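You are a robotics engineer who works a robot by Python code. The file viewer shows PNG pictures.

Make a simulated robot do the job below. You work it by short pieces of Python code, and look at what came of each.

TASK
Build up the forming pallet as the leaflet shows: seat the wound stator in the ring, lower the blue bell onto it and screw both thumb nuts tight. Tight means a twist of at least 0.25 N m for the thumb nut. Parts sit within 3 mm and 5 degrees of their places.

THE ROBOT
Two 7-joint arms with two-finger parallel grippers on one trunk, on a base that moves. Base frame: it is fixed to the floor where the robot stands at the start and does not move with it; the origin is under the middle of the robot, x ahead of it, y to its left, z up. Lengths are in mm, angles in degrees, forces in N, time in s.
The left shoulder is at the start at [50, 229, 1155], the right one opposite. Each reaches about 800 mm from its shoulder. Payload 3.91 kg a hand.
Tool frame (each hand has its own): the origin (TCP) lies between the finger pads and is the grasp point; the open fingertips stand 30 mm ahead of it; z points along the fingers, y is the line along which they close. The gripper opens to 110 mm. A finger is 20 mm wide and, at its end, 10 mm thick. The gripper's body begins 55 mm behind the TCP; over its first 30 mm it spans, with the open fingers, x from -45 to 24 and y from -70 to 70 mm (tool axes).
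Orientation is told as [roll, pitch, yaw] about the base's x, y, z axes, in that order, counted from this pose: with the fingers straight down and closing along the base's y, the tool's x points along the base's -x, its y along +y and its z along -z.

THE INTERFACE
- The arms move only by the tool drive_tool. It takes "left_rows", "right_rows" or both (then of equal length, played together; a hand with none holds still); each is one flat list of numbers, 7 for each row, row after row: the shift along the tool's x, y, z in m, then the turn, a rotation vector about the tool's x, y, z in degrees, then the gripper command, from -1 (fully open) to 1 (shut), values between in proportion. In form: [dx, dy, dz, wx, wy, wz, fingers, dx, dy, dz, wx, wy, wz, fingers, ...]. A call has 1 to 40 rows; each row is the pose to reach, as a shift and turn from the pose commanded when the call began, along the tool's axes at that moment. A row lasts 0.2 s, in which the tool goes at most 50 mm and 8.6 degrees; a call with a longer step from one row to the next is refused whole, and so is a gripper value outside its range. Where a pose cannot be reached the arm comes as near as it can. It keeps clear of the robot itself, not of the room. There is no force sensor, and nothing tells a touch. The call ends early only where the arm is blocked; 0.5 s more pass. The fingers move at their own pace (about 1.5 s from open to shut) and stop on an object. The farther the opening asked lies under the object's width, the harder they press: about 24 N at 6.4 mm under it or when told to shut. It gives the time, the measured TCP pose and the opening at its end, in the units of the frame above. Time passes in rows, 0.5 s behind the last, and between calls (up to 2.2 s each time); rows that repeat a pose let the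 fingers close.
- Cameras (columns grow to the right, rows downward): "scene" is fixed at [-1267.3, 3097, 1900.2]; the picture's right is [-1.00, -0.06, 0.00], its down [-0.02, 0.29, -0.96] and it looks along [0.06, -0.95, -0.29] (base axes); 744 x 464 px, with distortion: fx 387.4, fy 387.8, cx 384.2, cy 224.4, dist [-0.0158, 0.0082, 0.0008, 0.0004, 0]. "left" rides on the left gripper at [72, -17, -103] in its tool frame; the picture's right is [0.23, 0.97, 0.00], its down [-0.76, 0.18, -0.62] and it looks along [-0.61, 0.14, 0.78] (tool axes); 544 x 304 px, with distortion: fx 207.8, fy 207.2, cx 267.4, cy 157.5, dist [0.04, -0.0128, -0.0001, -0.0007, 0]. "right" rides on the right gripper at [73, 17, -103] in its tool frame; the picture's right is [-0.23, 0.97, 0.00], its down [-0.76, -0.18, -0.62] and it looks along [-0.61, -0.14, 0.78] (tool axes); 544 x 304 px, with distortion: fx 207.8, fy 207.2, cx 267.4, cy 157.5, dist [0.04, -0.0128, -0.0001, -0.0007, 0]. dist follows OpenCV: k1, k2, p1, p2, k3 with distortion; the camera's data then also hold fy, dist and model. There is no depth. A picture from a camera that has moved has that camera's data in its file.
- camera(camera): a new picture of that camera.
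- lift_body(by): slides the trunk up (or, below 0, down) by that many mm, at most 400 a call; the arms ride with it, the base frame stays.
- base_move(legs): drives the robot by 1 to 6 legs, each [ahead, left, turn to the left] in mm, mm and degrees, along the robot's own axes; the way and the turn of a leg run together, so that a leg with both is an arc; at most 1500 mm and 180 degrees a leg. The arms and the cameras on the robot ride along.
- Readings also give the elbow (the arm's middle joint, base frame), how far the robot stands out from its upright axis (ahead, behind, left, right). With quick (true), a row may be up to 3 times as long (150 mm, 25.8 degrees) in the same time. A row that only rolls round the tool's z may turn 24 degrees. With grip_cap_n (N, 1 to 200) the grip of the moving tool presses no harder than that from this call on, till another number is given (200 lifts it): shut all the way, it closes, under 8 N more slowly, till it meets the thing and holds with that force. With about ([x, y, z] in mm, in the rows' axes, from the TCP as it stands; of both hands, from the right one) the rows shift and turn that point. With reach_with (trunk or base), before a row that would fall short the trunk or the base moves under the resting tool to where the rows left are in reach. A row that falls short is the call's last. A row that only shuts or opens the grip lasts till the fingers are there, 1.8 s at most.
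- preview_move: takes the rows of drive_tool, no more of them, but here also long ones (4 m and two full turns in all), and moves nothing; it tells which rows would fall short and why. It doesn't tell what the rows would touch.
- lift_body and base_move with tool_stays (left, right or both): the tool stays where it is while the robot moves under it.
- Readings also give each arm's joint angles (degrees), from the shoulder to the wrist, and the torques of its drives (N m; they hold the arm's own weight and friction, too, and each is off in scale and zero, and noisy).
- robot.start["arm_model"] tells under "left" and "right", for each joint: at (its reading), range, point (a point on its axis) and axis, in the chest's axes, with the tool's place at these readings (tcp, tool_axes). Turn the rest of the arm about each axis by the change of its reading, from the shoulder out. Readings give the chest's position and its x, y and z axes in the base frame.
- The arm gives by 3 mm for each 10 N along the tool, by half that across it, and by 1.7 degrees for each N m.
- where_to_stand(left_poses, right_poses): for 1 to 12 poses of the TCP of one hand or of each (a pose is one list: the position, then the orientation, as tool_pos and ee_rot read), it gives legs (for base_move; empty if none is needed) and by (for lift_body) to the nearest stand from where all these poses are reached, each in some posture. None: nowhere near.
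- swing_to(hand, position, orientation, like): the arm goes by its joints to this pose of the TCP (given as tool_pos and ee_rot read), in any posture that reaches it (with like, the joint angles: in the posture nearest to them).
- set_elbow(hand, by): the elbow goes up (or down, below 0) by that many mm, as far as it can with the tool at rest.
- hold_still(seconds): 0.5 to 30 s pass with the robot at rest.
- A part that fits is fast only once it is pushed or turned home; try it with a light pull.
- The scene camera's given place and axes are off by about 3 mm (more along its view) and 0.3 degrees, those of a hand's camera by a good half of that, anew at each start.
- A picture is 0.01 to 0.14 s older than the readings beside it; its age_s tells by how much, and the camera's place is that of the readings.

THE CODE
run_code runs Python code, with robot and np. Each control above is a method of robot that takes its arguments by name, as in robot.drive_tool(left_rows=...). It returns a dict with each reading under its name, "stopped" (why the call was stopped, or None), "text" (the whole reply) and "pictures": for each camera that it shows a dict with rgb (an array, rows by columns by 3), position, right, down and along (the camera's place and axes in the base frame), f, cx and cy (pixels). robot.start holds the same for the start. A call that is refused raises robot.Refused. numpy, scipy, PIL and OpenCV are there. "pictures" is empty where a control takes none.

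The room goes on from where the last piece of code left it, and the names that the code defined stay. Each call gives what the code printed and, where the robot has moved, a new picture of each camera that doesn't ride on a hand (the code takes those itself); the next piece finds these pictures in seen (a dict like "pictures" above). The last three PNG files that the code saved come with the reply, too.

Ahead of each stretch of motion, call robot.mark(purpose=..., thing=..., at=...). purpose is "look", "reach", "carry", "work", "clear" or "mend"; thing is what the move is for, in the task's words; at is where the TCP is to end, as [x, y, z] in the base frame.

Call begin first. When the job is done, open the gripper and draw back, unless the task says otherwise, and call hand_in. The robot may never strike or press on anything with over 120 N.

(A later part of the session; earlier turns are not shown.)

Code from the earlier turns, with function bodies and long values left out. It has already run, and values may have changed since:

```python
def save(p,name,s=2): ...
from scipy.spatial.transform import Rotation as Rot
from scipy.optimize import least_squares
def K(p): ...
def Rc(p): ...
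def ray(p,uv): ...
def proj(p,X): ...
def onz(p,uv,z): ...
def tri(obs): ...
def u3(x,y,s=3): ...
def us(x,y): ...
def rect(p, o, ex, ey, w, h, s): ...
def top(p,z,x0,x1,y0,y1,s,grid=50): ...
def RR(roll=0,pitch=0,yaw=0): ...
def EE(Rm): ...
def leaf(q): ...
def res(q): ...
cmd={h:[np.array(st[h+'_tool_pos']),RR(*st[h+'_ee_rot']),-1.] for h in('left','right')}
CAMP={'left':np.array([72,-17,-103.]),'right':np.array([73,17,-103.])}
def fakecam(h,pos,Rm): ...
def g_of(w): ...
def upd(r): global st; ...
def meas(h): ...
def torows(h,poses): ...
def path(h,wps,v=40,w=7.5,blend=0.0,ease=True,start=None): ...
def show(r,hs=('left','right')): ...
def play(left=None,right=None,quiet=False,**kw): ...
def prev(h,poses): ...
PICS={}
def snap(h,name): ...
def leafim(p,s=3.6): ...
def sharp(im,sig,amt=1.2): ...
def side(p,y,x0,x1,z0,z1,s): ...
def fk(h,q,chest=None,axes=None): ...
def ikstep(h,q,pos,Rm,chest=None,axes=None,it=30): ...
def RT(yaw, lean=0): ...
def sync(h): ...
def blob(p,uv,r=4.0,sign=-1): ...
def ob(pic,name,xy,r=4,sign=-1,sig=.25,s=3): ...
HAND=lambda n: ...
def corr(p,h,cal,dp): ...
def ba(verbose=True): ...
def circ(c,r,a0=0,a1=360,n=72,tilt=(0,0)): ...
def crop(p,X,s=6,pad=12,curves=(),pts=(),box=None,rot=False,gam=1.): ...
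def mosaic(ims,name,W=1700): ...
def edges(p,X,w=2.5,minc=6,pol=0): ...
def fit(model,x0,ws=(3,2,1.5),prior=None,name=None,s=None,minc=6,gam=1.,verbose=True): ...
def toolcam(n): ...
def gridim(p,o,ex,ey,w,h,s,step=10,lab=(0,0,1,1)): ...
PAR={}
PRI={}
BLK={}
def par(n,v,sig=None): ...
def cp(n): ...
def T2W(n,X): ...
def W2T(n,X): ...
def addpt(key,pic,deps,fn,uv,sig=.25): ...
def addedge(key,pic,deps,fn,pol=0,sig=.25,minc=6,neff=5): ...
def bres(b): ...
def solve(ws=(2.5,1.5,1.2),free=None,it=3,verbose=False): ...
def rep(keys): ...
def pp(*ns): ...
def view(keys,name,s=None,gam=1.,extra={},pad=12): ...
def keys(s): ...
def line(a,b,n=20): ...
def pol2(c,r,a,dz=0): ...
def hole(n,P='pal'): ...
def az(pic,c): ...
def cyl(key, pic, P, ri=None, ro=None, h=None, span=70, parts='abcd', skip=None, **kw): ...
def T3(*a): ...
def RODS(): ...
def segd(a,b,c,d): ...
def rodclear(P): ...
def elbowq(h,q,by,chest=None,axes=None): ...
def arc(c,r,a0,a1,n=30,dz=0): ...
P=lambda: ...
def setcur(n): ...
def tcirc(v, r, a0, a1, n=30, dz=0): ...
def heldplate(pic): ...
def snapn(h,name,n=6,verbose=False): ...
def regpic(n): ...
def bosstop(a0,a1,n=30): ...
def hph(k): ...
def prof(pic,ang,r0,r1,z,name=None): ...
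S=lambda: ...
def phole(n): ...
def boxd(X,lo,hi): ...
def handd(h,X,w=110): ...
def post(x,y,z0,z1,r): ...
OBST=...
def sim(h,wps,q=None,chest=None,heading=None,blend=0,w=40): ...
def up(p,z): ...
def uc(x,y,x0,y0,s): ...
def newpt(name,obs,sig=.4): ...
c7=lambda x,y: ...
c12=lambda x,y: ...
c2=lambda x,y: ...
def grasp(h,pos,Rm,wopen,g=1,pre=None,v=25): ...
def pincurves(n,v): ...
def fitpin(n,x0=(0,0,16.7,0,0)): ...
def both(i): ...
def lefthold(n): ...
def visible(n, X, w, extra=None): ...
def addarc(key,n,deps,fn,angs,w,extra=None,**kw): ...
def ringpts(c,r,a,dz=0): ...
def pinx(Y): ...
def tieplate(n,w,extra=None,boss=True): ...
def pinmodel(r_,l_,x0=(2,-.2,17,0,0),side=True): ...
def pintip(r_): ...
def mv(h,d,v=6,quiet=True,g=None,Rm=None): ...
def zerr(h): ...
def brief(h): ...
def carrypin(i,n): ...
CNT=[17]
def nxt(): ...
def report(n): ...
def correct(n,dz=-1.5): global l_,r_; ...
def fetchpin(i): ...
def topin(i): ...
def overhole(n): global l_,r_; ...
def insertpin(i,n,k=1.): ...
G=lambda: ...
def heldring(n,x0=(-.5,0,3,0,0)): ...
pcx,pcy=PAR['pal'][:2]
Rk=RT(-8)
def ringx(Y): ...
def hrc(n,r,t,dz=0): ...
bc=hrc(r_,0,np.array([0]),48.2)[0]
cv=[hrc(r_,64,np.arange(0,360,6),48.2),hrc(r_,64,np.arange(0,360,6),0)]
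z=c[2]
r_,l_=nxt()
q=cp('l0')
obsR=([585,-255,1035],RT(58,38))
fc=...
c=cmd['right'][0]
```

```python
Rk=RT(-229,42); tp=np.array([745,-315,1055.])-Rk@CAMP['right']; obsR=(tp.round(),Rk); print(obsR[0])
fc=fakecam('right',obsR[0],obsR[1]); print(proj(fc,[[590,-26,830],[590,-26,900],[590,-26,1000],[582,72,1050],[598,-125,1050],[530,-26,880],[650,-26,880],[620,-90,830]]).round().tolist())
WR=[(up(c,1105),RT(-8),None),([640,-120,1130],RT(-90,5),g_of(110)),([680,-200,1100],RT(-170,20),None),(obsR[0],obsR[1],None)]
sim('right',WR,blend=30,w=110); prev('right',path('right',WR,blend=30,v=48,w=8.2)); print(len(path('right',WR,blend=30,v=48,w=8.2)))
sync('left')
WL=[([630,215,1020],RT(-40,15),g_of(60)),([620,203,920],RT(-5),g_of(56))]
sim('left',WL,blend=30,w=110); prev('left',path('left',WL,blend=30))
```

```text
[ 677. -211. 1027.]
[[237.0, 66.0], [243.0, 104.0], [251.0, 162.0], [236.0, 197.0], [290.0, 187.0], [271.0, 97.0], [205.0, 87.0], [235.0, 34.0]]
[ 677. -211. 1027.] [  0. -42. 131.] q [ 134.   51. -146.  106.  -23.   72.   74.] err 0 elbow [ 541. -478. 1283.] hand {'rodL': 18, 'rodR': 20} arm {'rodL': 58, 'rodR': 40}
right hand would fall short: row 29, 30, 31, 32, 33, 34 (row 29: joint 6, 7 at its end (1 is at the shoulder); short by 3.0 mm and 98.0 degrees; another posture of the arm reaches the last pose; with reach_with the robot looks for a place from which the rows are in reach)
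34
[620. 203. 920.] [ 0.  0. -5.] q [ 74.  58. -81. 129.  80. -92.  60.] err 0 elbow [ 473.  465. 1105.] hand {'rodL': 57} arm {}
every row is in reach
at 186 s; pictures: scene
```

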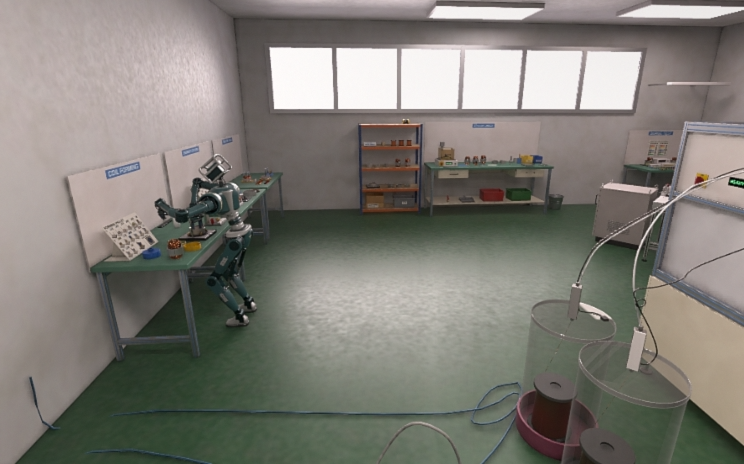

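```python
def torows(h,poses):
    p0,Rq,_=cmd[h]; out=[]; last=np.zeros(3)
    for p,Rm,g in poses:
        v=Rot.from_matrix(Rq.T@Rm).as_rotvec(degrees=True); a=np.linalg.norm(v)
        if a>1e-6: v=min([v/a*(a+360*k) for k in(-2,-1,0,1)],key=lambda x:np.linalg.norm(x-last))
        last=v
        out+=list(Rq.T@(np.array(p)-p0)/1000)+list(v)+[float(g)]
    return [float(x) for x in out]
prev('right',path('right',WR,blend=30,v=48,w=8.2))
robot.mark(purpose='clear',thing='steel ring',at=list(obsR[0]))
c=cmd['right'][0].copy(); Rk=cmd['right'][1]
play(right=[(c,Rk,g_of(64))]+path('right',[(up(c,965),Rk,g_of(64))],v=35,start=[c,Rk,g_of(64)]))
r_,l_=nxt()
tieplate(r_,64,boss=False)
par('sr2',[590.2,-26.3,880,0,0],[2,2,4,1,1])
def src(r,t,dz=0): V=PAR['sr2']; t=np.radians(t); return V[:3]+np.c_[r*np.cos(t),r*np.sin(t),dz+r*np.cos(t)*np.radians(V[3])+r*np.sin(t)*np.radians(V[4])]
for k in keys('ps_o1_'+r_)+keys('ps_o2_'+r_)+keys('ps_o3_'+r_): del BLK[k]
a=az(r_,PAR['pal'])
addarc('ps_o',r_,['ps','plate'],lambda t:ringpts(S(),P()[4],t),a+np.r_[-80:80:4],64)
addarc('sr2_o',r_,['sr2'],lambda t:src(63.65,t),a+np.arange(60,300,4),64)
addarc('sr2_i',r_,['sr2'],lambda t:src(49.94,t,-8.78),a+np.arange(0,360,4),64)
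solve(ws=(3,2,1.5),free=['sr2','dp_'+r_]); pp('sr2','dp_'+r_); rep(keys('_'+r_)); view(keys('_'+r_),'a.png',6)
```

```text
every row is in reach
t 189.8 stopped None
right [588.2, -26.3, 971.2] [-0.1, -0.3, -7.8] w 63.9 err [-2.5 -0.   6.2] q [115.2, 15.3, -109.9, 123.8, -75.8, 66.8, -65.7] tq [12.39, 0.94, 4.85, -2.32, 0.12, -0.06, -0.1] elbow [644.8, -298.8, 1275.7]
[588.5 -26.5 971.4] [-0.19 -0.25 -7.8 ]
sr2 [ 5.8980e+02 -2.6340e+01  8.8128e+02 -4.4400e+00  4.1000e-01] +- [0.23 0.2  0.6  0.33 0.5 ]
dp_r34 [-0.53 -0.68 -0.04  0.01 -0.09 -0.  ] +- [0.3  0.29 0.52 0.1  0.1  0.11]
ps_o1_r34 n11 0.10/0.23; ps_o2_r34 n9 -0.03/0.14; sr2_o1_r34 n13 0.19/0.35; sr2_o2_r34 n12 -0.24/0.24; sr2_o3_r34 n10 0.36/0.36; sr2_i1_r34 n32 0.05/0.37; sr2_i2_r34 n24 -0.04/0.18
at 190 s; pictures: scene, a.png
```

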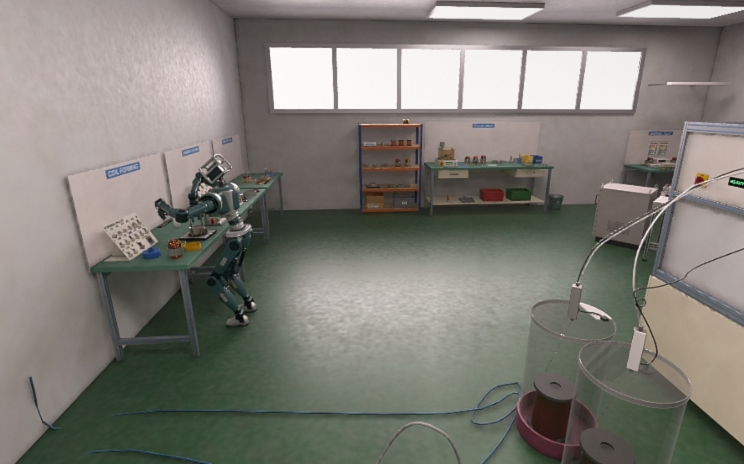

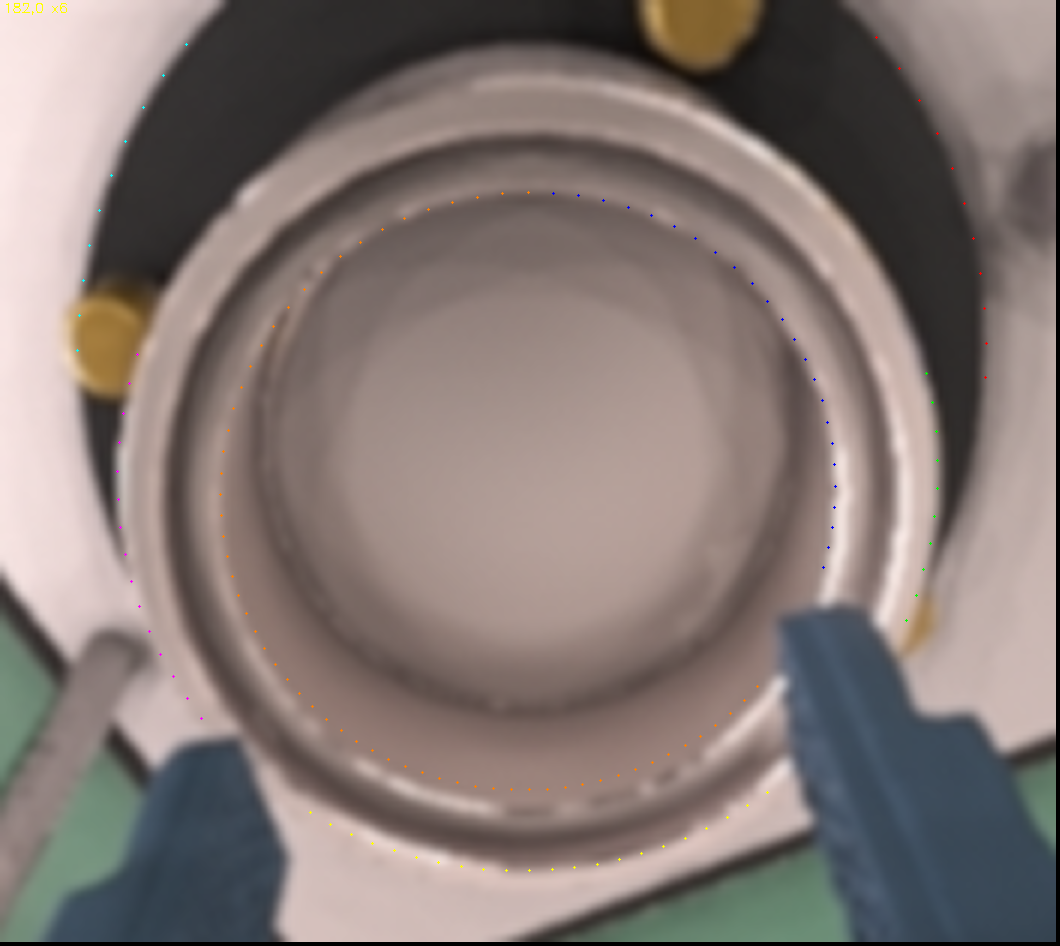

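```python
[BLK.pop(k) for k in keys('sr2_')]
setcur(r_); setcur(l_); c=cmd['right'][0]
WR[0]=(up(c,1105),RT(-8),None)
robot.mark(purpose='reach',thing='cream cup',at=[620,203,850])
play(right=path('right',WR,blend=30,v=48,w=8.2),left=path('left',WL,blend=30,v=14,w=4))
r_,l_=nxt(); print(r_)
save(PICS[r_],'a.png',3); save(PICS[l_],'b.png',3)
```

```text
t 196.7 stopped None
left [620.7, 201.3, 920.7] [-0.1, 0.1, -5.0] w 56.0 err [ 0.7 -1.7  0.7] q [73.6, 58.4, -80.7, 129.0, 80.6, -91.7, 59.6] tq [8.11, 0.87, 5.25, 0.16, 0.04, -0.07, -0.03] elbow [473.9, 465.8, 1103.0]
right [679.7, -209.9, 1024.9] [-0.1, -42.1, 131.0] w 109.7 err [ 2.7  1.1 -2.1] q [118.7, 59.5, -124.0, 105.6, -35.5, 77.9, 85.3] tq [12.05, -2.32, 5.77, -1.67, 0.63, -0.07, -0.06] elbow [541.1, -501.3, 1226.1]
[ 679.1 -210.1 1024.9] [ -0.18 -42.02 131.06]
r35
at 197 s; pictures: scene, a.png, b.png
```

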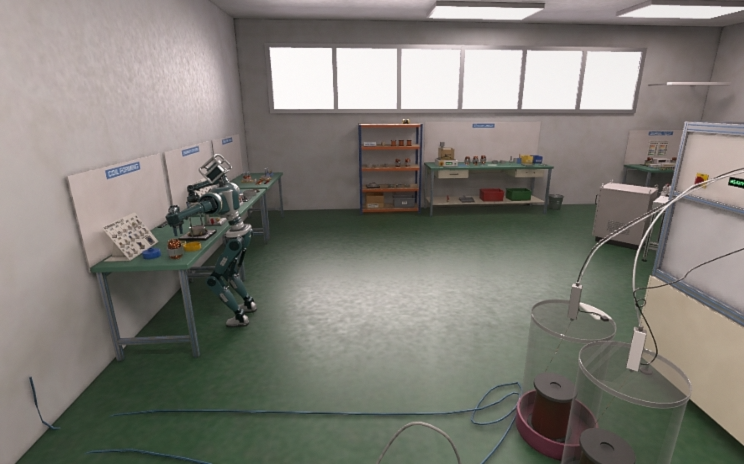

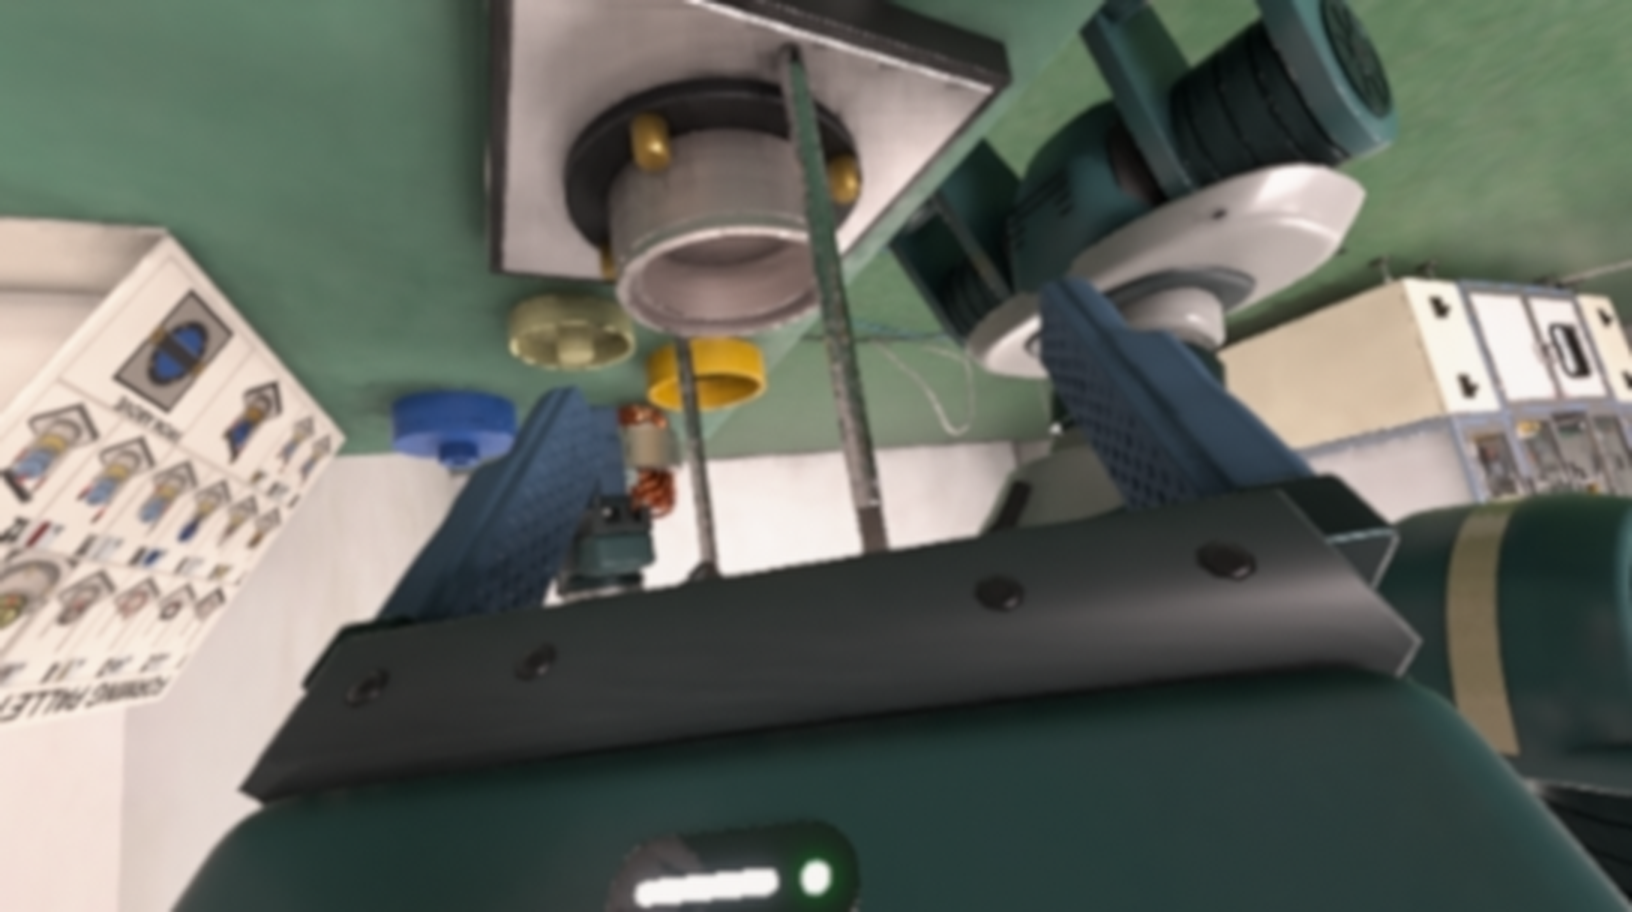

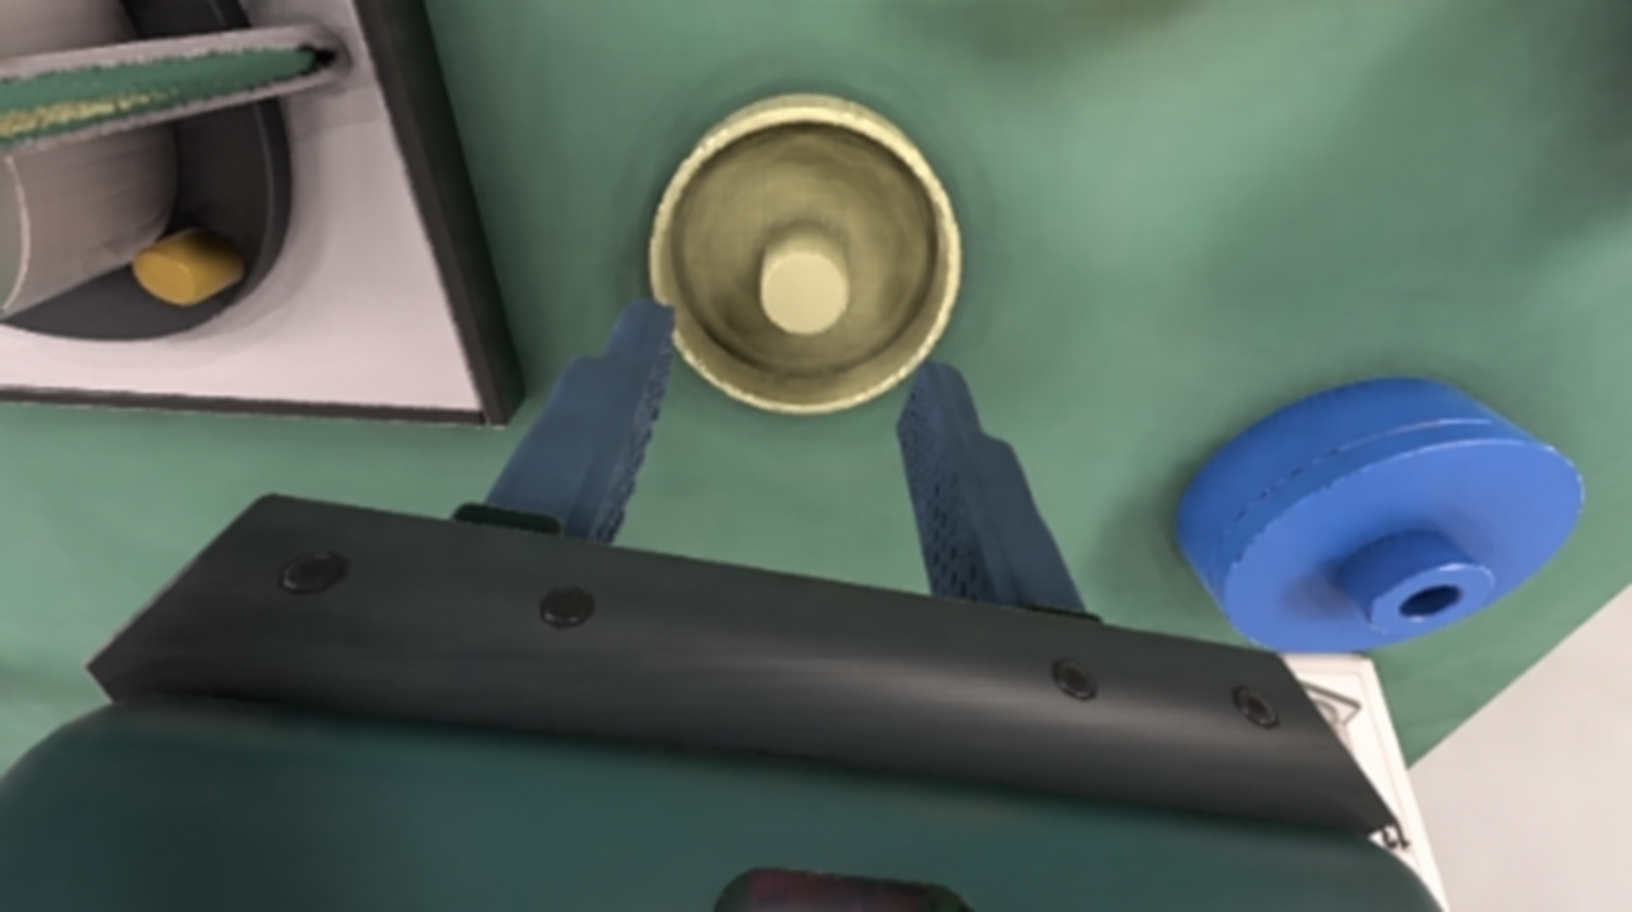

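```python
addpt('cNR_r35','r35',['cNR'],lambda:PAR['cNR'],u3(990,88),.7); addpt('cFL_r35','r35',['cFL'],lambda:PAR['cFL'],u3(503,270),.7); addpt('cFL_l35','l35',['cFL'],lambda:PAR['cFL'],u3(480,411),.6)
a=az('r35',PAR['pal'])
addarc('ps_n','r35',['ps','plate'],lambda t:ringpts(S(),P()[4],t,-7.9),a+np.r_[-85:20:3],110)
addarc('ps_m','r35',['ps','plate'],lambda t:ringpts(S(),P()[4],t,-7.9),a+np.r_[-60:-15:3],110)
par('sr2',[590.2,-26.3,880.5,0,0],[2,2,4,.01,.01])
addarc('sr2_o','r35',['sr2'],lambda t:src(63.65,t),a+np.arange(90,270,4),110)
addarc('sr2_b','r35',['sr2','ps'],lambda t:ringpts(up(PAR['sr2'],S()[2]),64,t),a+np.r_[-75:75:3],110)
par('cup',[620,203,826,48,12.5,834,800],[8,8,5,3,3,5,.7]); U=lambda:PAR['cup']
for n,w in(('l35',56),('l0',110),('r35',110)):
    a=az(n,U())
    addarc('cup_o',n,['cup'],lambda t:ringpts(U(),U()[3],t),a+np.arange(100,260,4),w)
    addarc('cup_b',n,['cup'],lambda t:ringpts(up(U(),U()[6]),U()[3],t),a+np.arange(-50,50,4),w,minc=3)
    if n!='r35': addarc('cup_p',n,['cup'],lambda t:ringpts(up(U(),U()[5]),U()[4],t),a+np.arange(70,290,8),w)
solve(ws=(3,2,1.5)); pp('cup','sr2','pal','ps','dp_l35','dp_r35'); rep(keys('cup')+keys('_r35'))
view(keys('cup')+keys('sr2'),'a.png',5)
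```

```text
cup [624.85 205.74 817.76  51.73  13.34 833.42 801.29] +- [0.49 0.42 0.91 0.3  0.28 1.07 0.5 ]
sr2 [587.71 -24.14 883.03   0.    -0.  ] +- [0.41 0.44 0.54 0.01 0.01]
pal [590.17 -26.1  822.08   4.86  73.85] +- [0.21 0.19 0.39 0.07 0.09]
ps [590.62 -25.71 831.72   4.89  73.72] +- [0.22 0.2  0.36 0.14 0.16]
dp_l35 [ 1.75  0.51 -0.05  0.08 -0.15 -0.02] +- [0.42 0.42 0.49 0.1  0.1  0.11]
dp_r35 [ 0.3  -0.29 -0.26 -0.12  0.15  0.08] +- [0.48 0.46 0.5  0.08 0.1  0.09]
cup_o1_l35 n25 -0.10/0.24; cup_b1_l35 n18 0.28/0.34; cup_p1_l35 n13 0.24/0.43; cup_o1_l0 n40 0.30/0.30; cup_b1_l0 n25 -0.14/0.14; cup_p1_l0 n28 -0.49/0.56; cup_o1_r35 n35 -0.08/0.50; cup_b1_r35 n23 -0.11/0.26; cNR_r35 n2 0.28/0.31; cFL_r35 n2 -0.96/0.96; ps_n1_r35 n16 -0.02/0.18; ps_n2_r35 n14 0.01/0.06; ps_m1_r35 n7 0.00/0.12; sr2_o1_r35 n25 0.02/0.18; sr2_b1_r35 n32 -0.07/0.12; cup_o1_r35 n35 -0.08/0.50; cup_b1_r35 n23 -0.11/0.26
at 197 s; pictures: a.png
```

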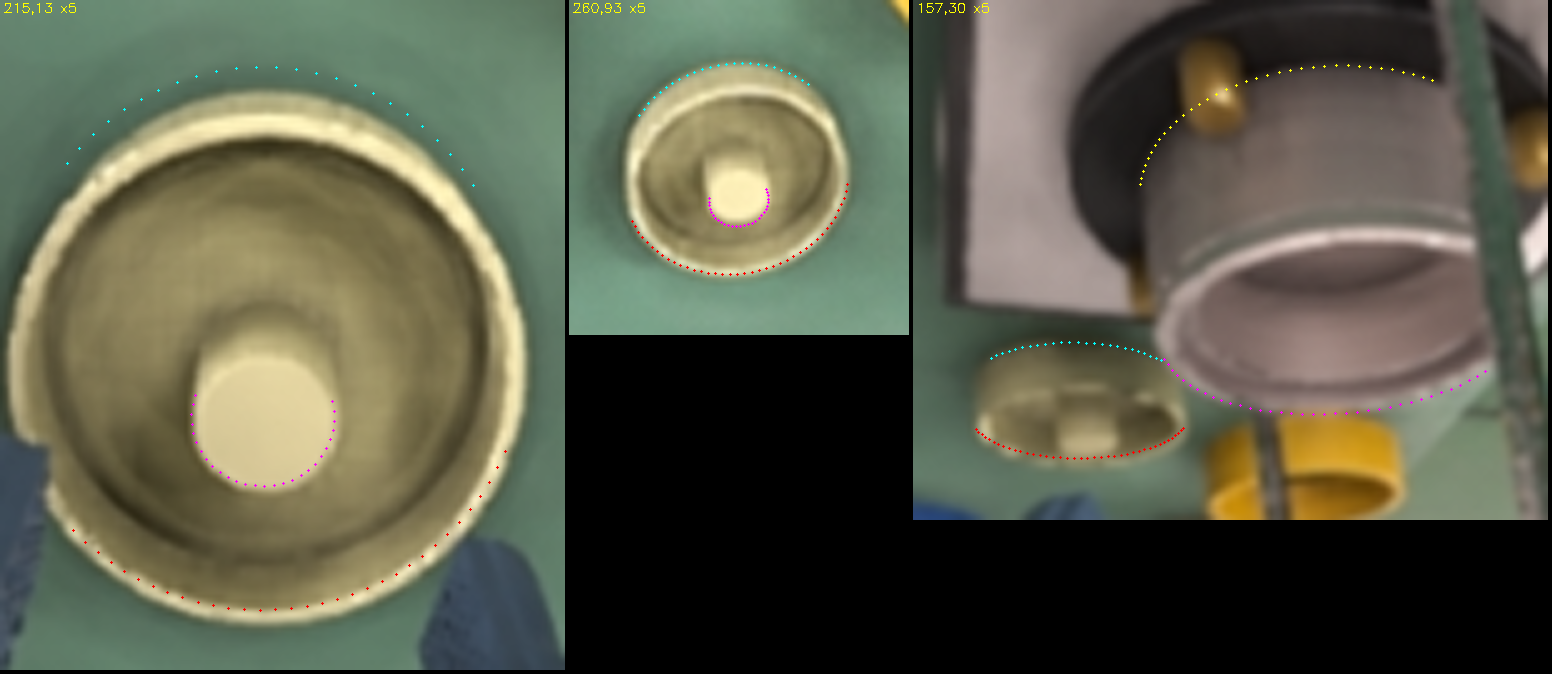

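```python
[BLK.pop(k) for k in keys('cup_')+keys('sr2_')]; 
PAR['dp_l35'][:]=PRI['dp_l35'][0]
def cupf(x): 
    X=ringpts([x[0],x[1],x[2]],x[3],np.arange(0,360,2)); u=proj(cp('l35'),X); v=proj(cp('l35'),ringpts([x[0],x[1],800],x[3],np.arange(0,360,2))); w=proj(cp('l0'),X)
    return [u[:,0].min()-uc(8,0,215,13,5)[0],u[:,0].max()-uc(527,0,215,13,5)[0],u[:,1].max()-uc(0,626,215,13,5)[1],v[:,1].min()-uc(0,90,215,13,5)[1],w[:,1].max()-uc(0,277,260,93,5)[1],w[:,0].max()-uc(849-569,0,260,93,5)[0]]
s=least_squares(cupf,[622,205,826,48]); print(s.x,s.fun)
pg=tri([(cp('l35'),uc(267,420,215,13,5)),(cp('l0'),uc(739-569,197,260,93,5)),(cp('r35'),uc(1088-913,438,157,30,5))]); print(pg)
par('cup',[*s.x,13,pg[0][2],800],[8,8,5,3,3,5,.7])
for n,w in(('l35',56),('l0',110),('r35',110)):
    a=az(n,U())
    addarc('cup_o',n,['cup'],lambda t:ringpts(U(),U()[3],t),a+np.arange(100,260,4),w)
    addarc('cup_b',n,['cup'],lambda t:ringpts(up(U(),U()[6]),U()[3],t),a+np.arange(-50,50,4),w,minc=3)
    if n!='r35': addarc('cup_p',n,['cup'],lambda t:ringpts(up(U(),U()[5]),U()[4],t),a+np.arange(70,290,8),w)
solve(ws=(1.5,1.2)); pp('cup','dp_l35'); rep(keys('cup'))
view(keys('cup'),'a.png',4)
cc=PAR['pal']; cv=[circ(up(cc,831.7),64,n=90),circ(up(cc,881.7),64,n=90),circ(up(S(),831.7),84.2,n=90),circ(up(S(),823.7),84.2,n=90)]
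mosaic([crop(cp('l35'),None,7,box=(0,0,110,120),curves=cv,gam=.6),crop(cp('r35'),None,8,box=(185,20,295,115),curves=cv,gam=.6)],'b.png',1800)
```

```text
[625.31869168 205.91898695 822.90810225  50.24045096] [-0.04632324  0.16113995 -0.19280661  0.03532845  0.30727347 -0.29912568]
(array([624.5, 205.8, 828.6]), [array([ 0.2, -0.7]), array([-0.2, -0.4]), array([-0.5,  0.3])])
cup [624.92 205.83 823.99  49.74  13.95 830.93 800.25] +- [0.51 0.41 0.93 0.3  0.19 0.94 0.5 ]
dp_l35 [ 0.37 -0.06  0.09  0.01 -0.03  0.02] +- [0.41 0.4  0.48 0.1  0.1  0.11]
cup_o1_l35 n26 -0.06/0.09; cup_o2_l35 n5 0.13/0.24; cup_b1_l35 n24 -0.01/0.12; cup_p1_l35 n28 0.02/0.13; cup_o1_l0 n40 0.09/0.09; cup_b1_l0 n25 0.06/0.13; cup_p1_l0 n28 0.02/0.08; cup_o1_r35 n20 -0.08/0.20; cup_b1_r35 n19 -0.12/0.20
at 197 s; pictures: a.png, b.png
```

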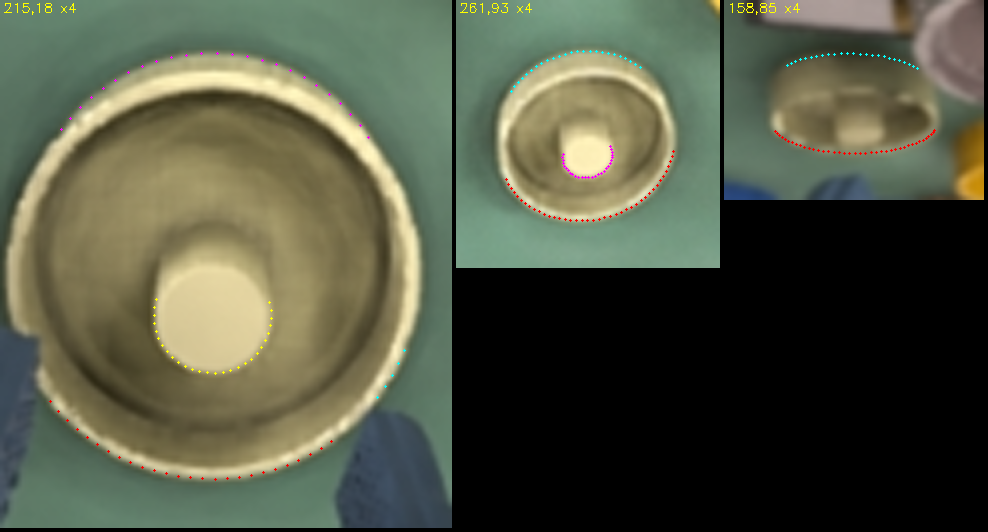

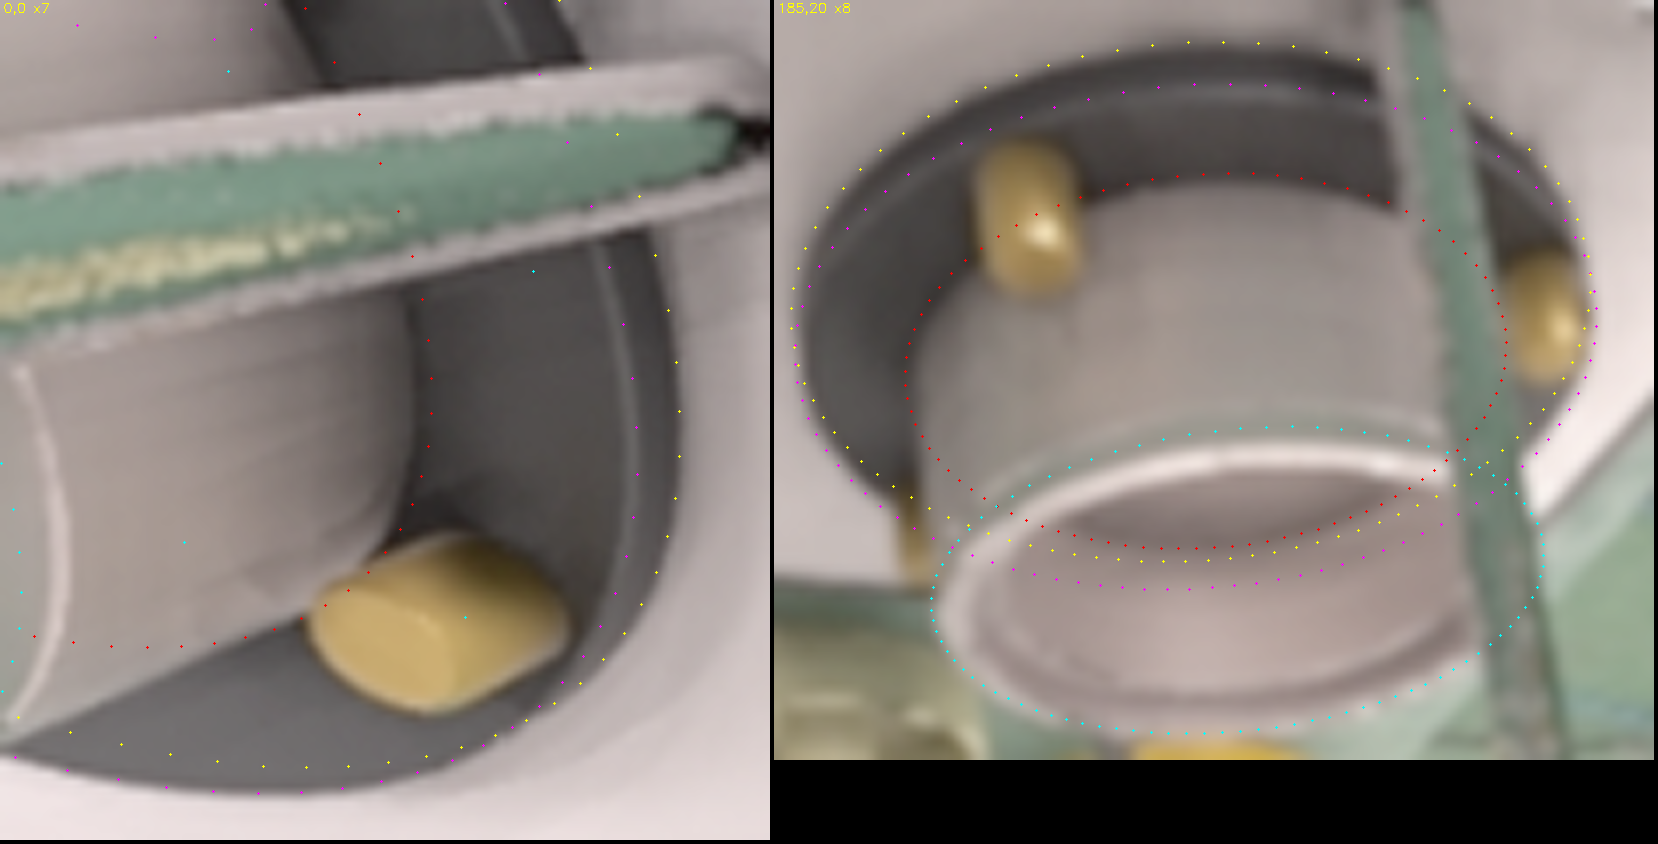

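```python
setcur('l35'); tg=up(U(),841); Rk=RT(-5)
play(left=grasp('left',tg,Rk,48,pre=up(tg,870),v=22))
robot.mark(purpose='carry',thing='cream cup',at=[590,-26,880])
OBST['ring']=post(pcx,pcy,830,860,63)
W=[(up(tg,1080),RT(-3),None),([615,120,1125],RT(3),None),([pcx,pcy,1125],RT(10),None)]
play(left=path('left',W,v=42,blend=45))
CNT[0]+=1; l_='l%d'%CNT[0]; snapn('left',l_); print(l_,cp(l_)['tcp'])
del OBST['ring']
for by in(40,70,100): sim('left',[by,([pcx,pcy,879],RT(10))],w=50)
mosaic([crop(cp(l_),None,4,box=(130,0,400,200))],'a.png')
```

```text
t 198.8 stopped None
left [623.4, 206.0, 840.5] [-0.1, -0.1, -5.1] w 26.7 err [-1.5  0.2 -0.5] q [64.2, 57.2, -85.9, 123.5, 68.5, -83.0, 57.0] tq [7.63, 1.91, 5.21, 0.98, 0.0, -0.1, -0.06] elbow [468.6, 460.8, 1075.7]
t 201.9 stopped None
left [588.7, -27.1, 1125.4] [-0.2, 0.0, 10.1] w 26.7 err [-1.5 -0.7  0.4] q [113.6, 13.0, -80.3, 110.0, 116.8, -95.4, 105.3] tq [9.06, 1.68, 5.98, -3.08, 0.0, 0.06, -0.06] elbow [595.2, 272.7, 1278.4]
l36 [ 587.9308375   -27.2171786  1124.91020294]
 elbow 40 [123.  14. -89. 110. 123. -87. 101.]
[590. -26. 879.] [ 0.  0. 10.] q [ 101.    7. -115.  116.   90.  -64.  112.] err 0 elbow [ 627.  241. 1202.] hand {'rodL': 22, 'rodR': 21} arm {'rodL': 17, 'rodR': 54}
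 elbow 70 [130.  14. -96. 110. 128. -81.  96.]
[590. -26. 879.] [ 0.  0. 10.] q [ 110.    2. -122.  116.   96.  -54.  111.] err 0 elbow [ 619.  216. 1244.] hand {'rodL': 22, 'rodR': 21} arm {'rodL': 28, 'rodR': 54}
 elbow 100 [ 138.   12. -104.  110.  135.  -75.   91.]
[590. -26. 879.] [ 0.  0. 10.] q [ 119.   -5. -130.  116.  105.  -42.  108.] err 0 elbow [ 601.  180. 1288.] hand {'rodL': 22, 'rodR': 21} arm {'rodL': 39, 'rodR': 54}
at 202 s; pictures: scene, a.png
```

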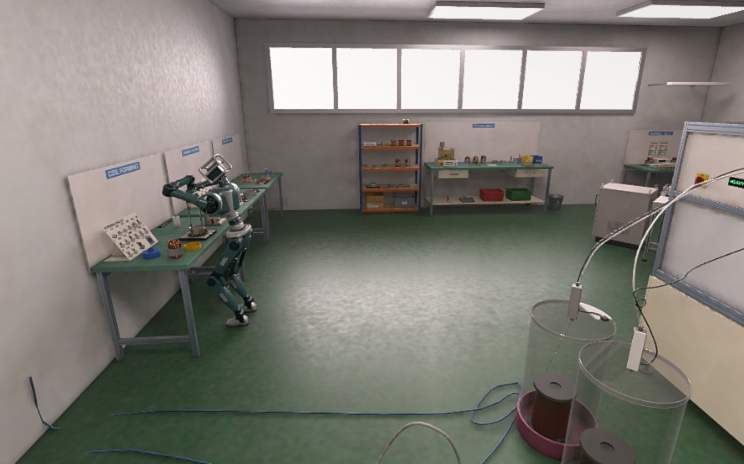

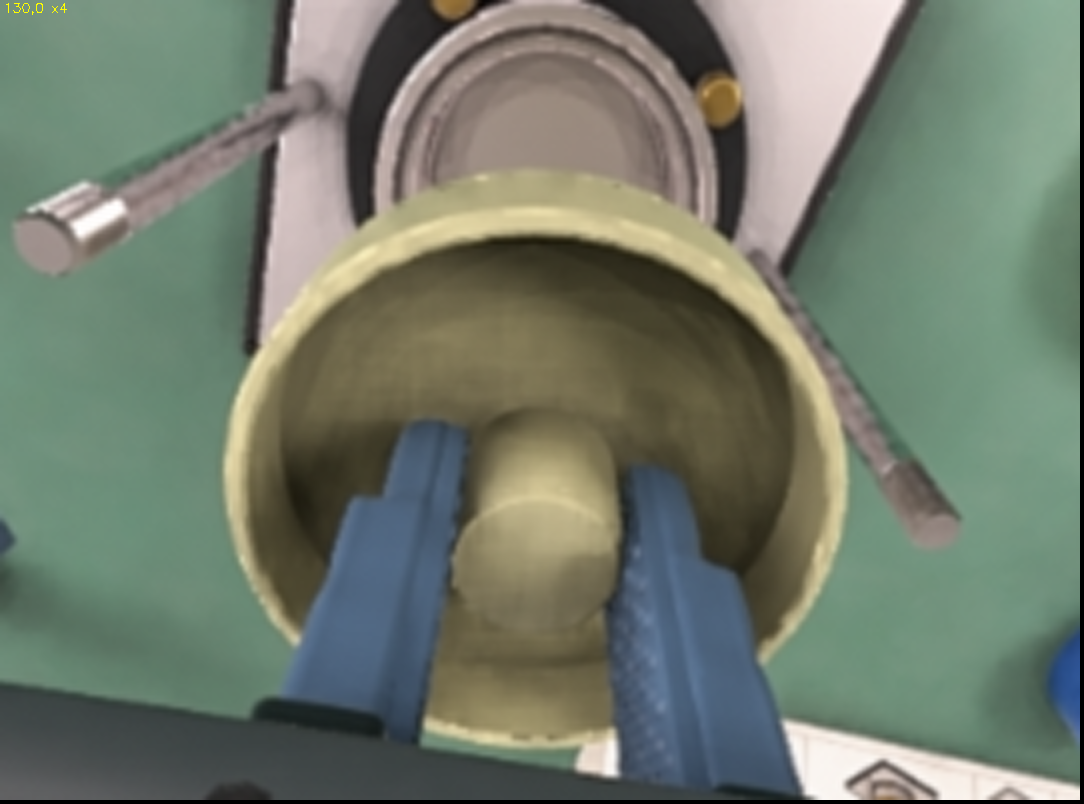

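```python
def hc(name,n,r,t,dz=0):
    V=PAR[name]; t=np.radians(np.atleast_1d(t)); Q=Rot.from_rotvec(np.radians([V[3],V[4],0])).as_matrix(); return T2W(n,V[:3]+np.c_[r*np.cos(t),r*np.sin(t),0*t+dz]@Q.T)
par('hcup',[-1,0,16.5,0,0,49.5],[2,.5,1.2,.5,.7,.5]); n=l_
addarc('hcup_o',n,['hcup'],lambda t,n=n:hc('hcup',n,PAR['hcup'][5],t),np.arange(60,300,4),27)
addarc('hcup_b',n,['hcup'],lambda t,n=n:hc('hcup',n,PAR['hcup'][5],t,23.7),np.arange(-50,25,4),27)
solve(ws=(3,2,1.2),free=['hcup']); pp('hcup'); rep(keys('hcup'))
r=upd(robot.set_elbow(hand='left',by=65)); show(r,['left'])
CNT[0]+=1; t='l%d'%CNT[0]; snapn('left',t,2); setcur(t)
Rk=RT(10); off=Rk@np.r_[PAR['hcup'][:2],0]; pcx,pcy=PAR['pal'][:2]
play(left=path('left',[(up(PAR['pal'][:3]-off,930),Rk,None)],v=35))
r_,l_=nxt(); print(cp(l_)['tcp'])
def cupx(Y): return np.hypot(np.maximum(np.hypot(Y[:,0]+1,Y[:,1])-49.5,0),np.maximum(np.maximum(16-Y[:,2],Y[:,2]-40.5),0))
def ringx_w(n): 
    def f(Y):
        X=T2W(n,Y); rr=np.hypot(X[:,0]-pcx,X[:,1]-pcy); return np.hypot(np.maximum(rr-63,0),np.maximum(X[:,2]-881.7,0))
    return f
cv=[circ(up(PAR['pal'],881.2),62.7,n=90),circ(up(PAR['pal'],881.7),57.5,n=90),circ(up(S(),831.7),84.2,n=90),hc('hcup',l_,49.5,np.arange(0,360,5),23.7)]
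mosaic([crop(cp(l_),None,5,box=(140,0,400,200),curves=cv),crop(cp(r_),None,8,box=(185,20,295,135),curves=cv,rot=True)],'a.png',1400)
```

```text
hcup [-2.100e-01  2.100e-01  1.592e+01  4.000e-02 -1.100e-01  4.975e+01] +- [0.51 0.15 0.8  0.33 0.62 0.34]
hcup_o1_l36 n12 0.01/0.07; hcup_o2_l36 n16 -0.06/0.13; hcup_b1_l36 n15 0.05/0.18
t 202.9 stopped None
left [588.7, -26.9, 1125.3] [-0.3, 0.0, 10.0] w 26.7 err [-1.5 -0.5  0.3] q [127.0, 13.8, -93.3, 110.3, 125.8, -83.4, 98.2] tq [8.38, 2.26, 5.44, -4.04, 0.05, -0.05, 0.0] elbow [564.5, 272.1, 1336.5]
t 204.8 stopped None
left [592.7, -24.1, 928.0] [0.4, -0.1, 10.0] w 26.7 err [ 2.7  2.1 -2. ] q [111.9, 6.5, -114.7, 117.5, 101.1, -61.6, 108.2] tq [9.76, 1.66, 5.51, -1.59, 0.09, -0.03, -0.03] elbow [610.6, 238.5, 1258.4]
[ 679.3 -209.3 1026.5] [ -0.26 -41.91 131.21]
[592.00943696 -23.96436722 927.94292411]
at 205 s; pictures: scene, a.png
```

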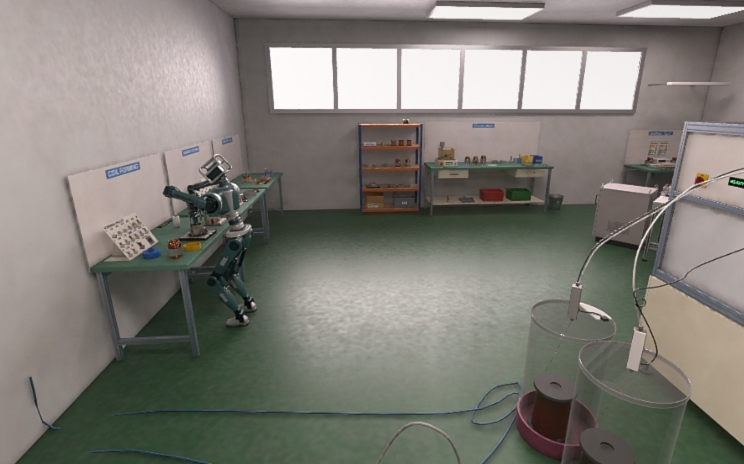

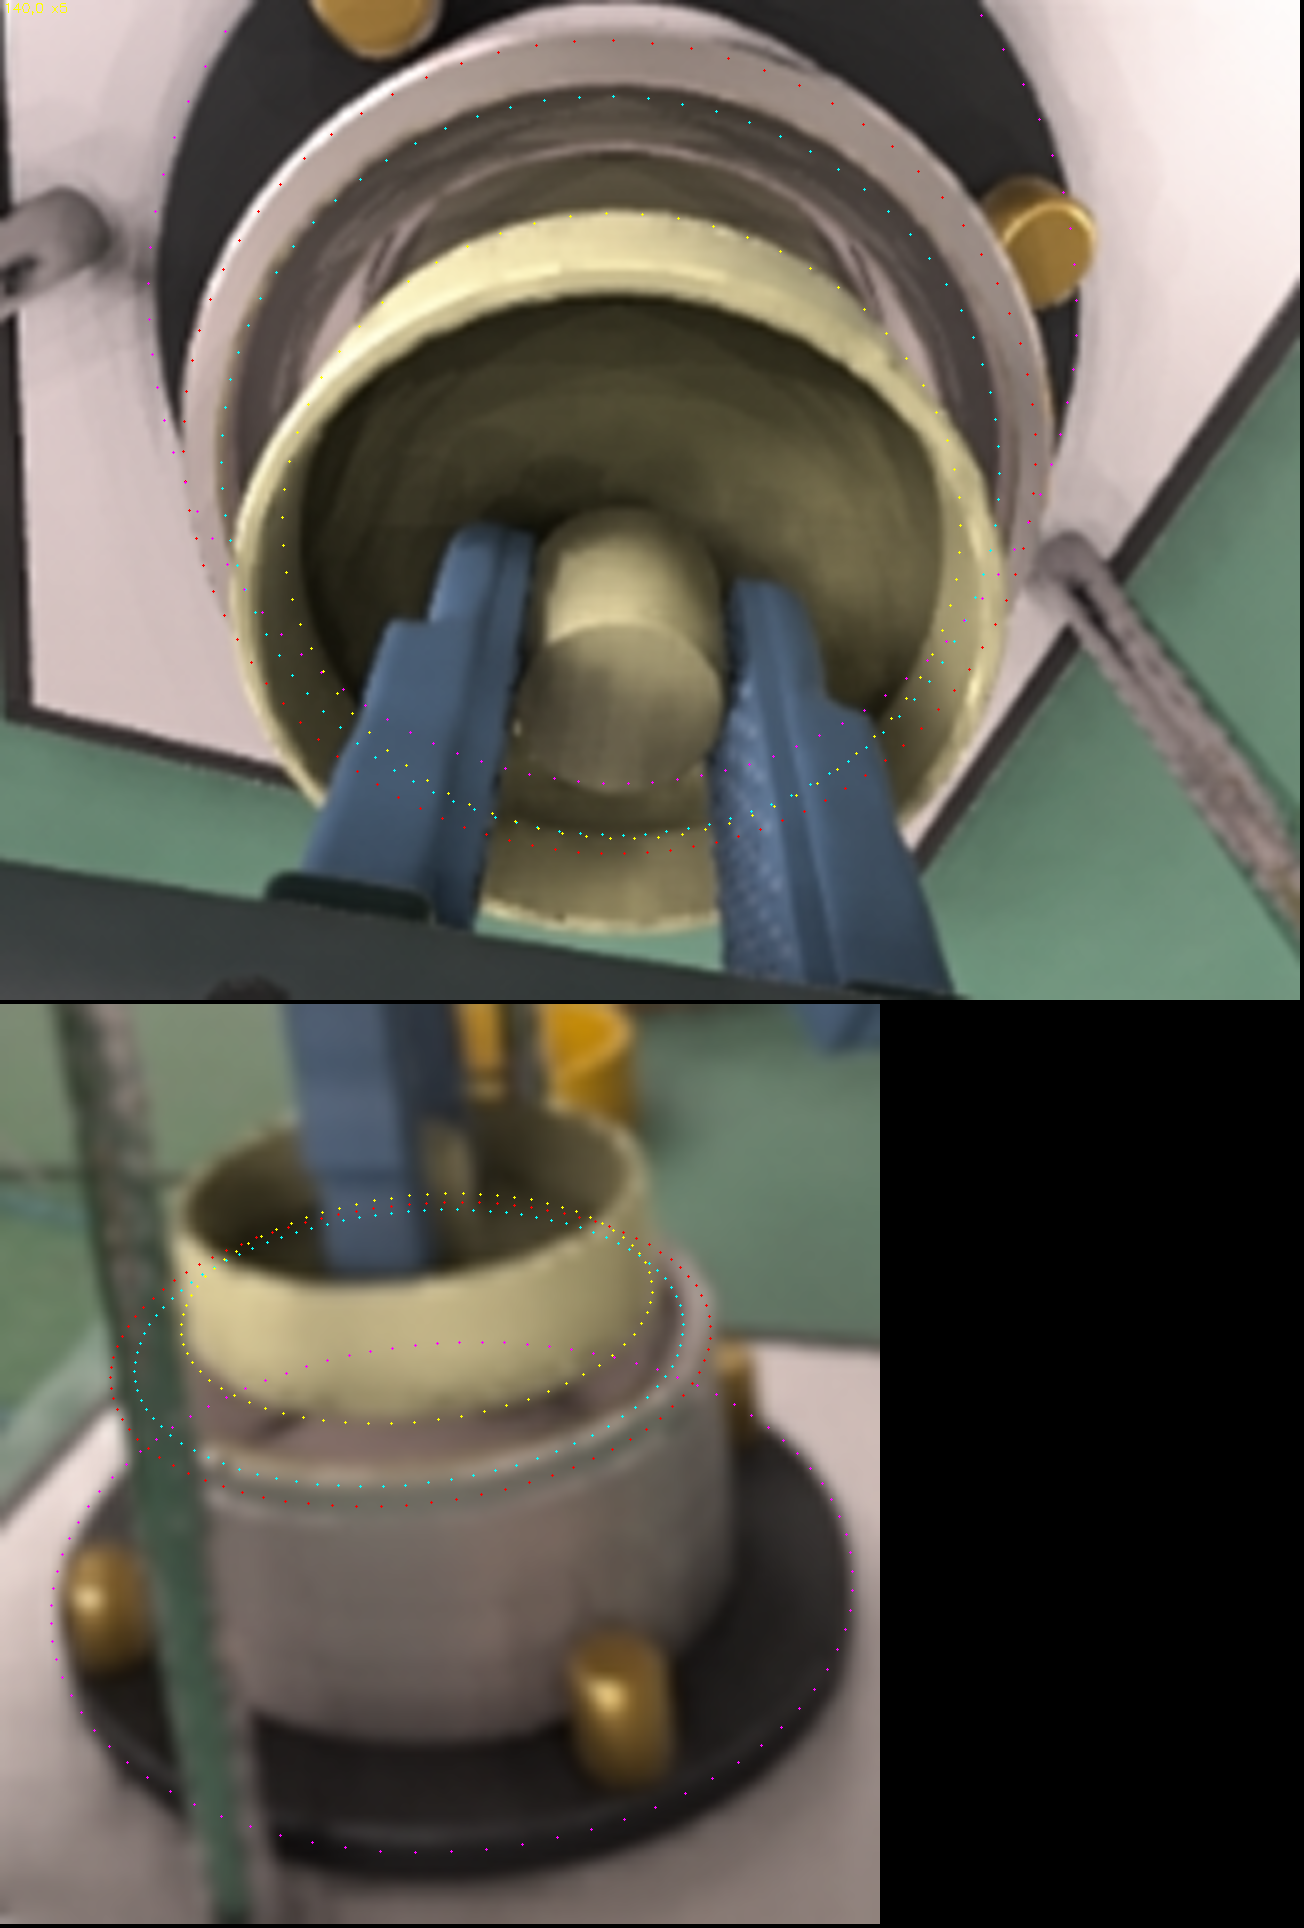

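```python
par('sr3',[590.2,-26.1,881.7,63,57.3],[.8,.8,.7,.5,.7]); Z=lambda:PAR['sr3']
def tiering(n,w,extra=None,plate=True,near=(-75,75),sides=(45,135)):
    a=az(n,Z()); rx=ringx_w(n)
    both_=(lambda Y:np.minimum(extra(Y),rx(Y))) if extra else rx
    addarc('sr3_c',n,['sr3'],lambda t:ringpts(Z(),Z()[4],t),a+np.arange(near[0],near[1],4),w,extra,minc=4)
    addarc('sr3_o',n,['sr3'],lambda t:ringpts(Z(),Z()[3],t,-1),a+np.arange(sides[0],sides[1],4),w,extra,minc=8)
    addarc('sr3_p',n,['sr3'],lambda t:ringpts(Z(),Z()[3],t,-1),a-np.arange(sides[0],sides[1],4),w,extra,minc=8)
    if plate:
        addarc('ps_o',n,['ps','plate'],lambda t:ringpts(S(),P()[4],t),a+np.arange(50,310,3),w,both_)
tiering(l_,27,cupx); tiering('l36',27,cupx)
def tieobs(n):
    a=az(n,PAR['pal'])
    addarc('ps_n',n,['ps','plate'],lambda t:ringpts(S(),P()[4],t,-7.9),a+np.r_[-85:75:3],110)
    addedge('sr3_s_'+n,n,['sr3'],lambda:np.vstack([ringpts(Z(),Z()[3],[a+78],-d) for d in np.linspace(5,22,8)]),neff=2)
tieobs(r_); a=az(r_,PAR['pal'])
ta=lambda t,n=l_:180-(t-EE(cp(n)['Rt'])[2])
addedge('hcup_b_'+r_,r_,['hcup','dp_'+l_],lambda n=l_,a=a:hc('hcup',n,PAR['hcup'][5],ta(a+np.arange(-45,75,4),n),23.7))
addedge('hcup_t_'+r_,r_,['hcup','dp_'+l_],lambda n=l_,a=a:hc('hcup',n,PAR['hcup'][5],ta(a+np.arange(95,150,4),n),0))
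addedge('hcup_s_'+r_,r_,['hcup','dp_'+l_],lambda n=l_,a=a:np.vstack([hc('hcup',n,PAR['hcup'][5],ta(a+80,n),d) for d in np.linspace(3,20,8)]),neff=2)
solve(ws=(3,2,1.2)); pp('sr3','hcup','dp_'+l_,'dp_'+r_,'dp_l36'); rep(keys('_'+l_)+keys('_'+r_))
print('cup bottom - ring',(hc('hcup',l_,0,0,23.7)[0]-Z()[:3]).round(2))
view(keys('_'+l_)+keys('_'+r_),'a.png',5)
```

```text
sr3 [589.38 -26.07 882.53  63.64  57.34] +- [0.27 0.21 0.48 0.16 0.18]
hcup [-0.26  0.32 16.03  0.35 -0.25 49.78] +- [0.26 0.13 0.39 0.26 0.48 0.13]
dp_l38 [ 1.41 -0.58  0.45 -0.05 -0.05  0.01] +- [0.27 0.25 0.28 0.09 0.1  0.11]
dp_r38 [-0.09 -1.29 -0.75 -0.05  0.09  0.09] +- [0.43 0.47 0.45 0.09 0.1  0.1 ]
dp_l36 [ 1.07  0.47  0.44  0.04 -0.02 -0.02] +- [0.42 0.41 0.49 0.08 0.09 0.11]
sr3_c1_l38 n28 0.04/0.13; sr3_o1_l38 n14 -0.07/0.28; sr3_p1_l38 n12 -0.06/0.25; ps_o1_l38 n14 -0.04/0.08; ps_o2_l38 n11 -0.12/0.15; ps_n1_r38 n15 -0.17/0.17; ps_n2_r38 n33 -0.04/0.08; sr3_s_r38 n7 0.09/0.09; hcup_b_r38 n27 -0.06/0.25; hcup_t_r38 n12 0.12/0.67; hcup_s_r38 n2 0.02/0.06
cup bottom - ring [3.7  2.15 6.07]
at 205 s; pictures: a.png
```

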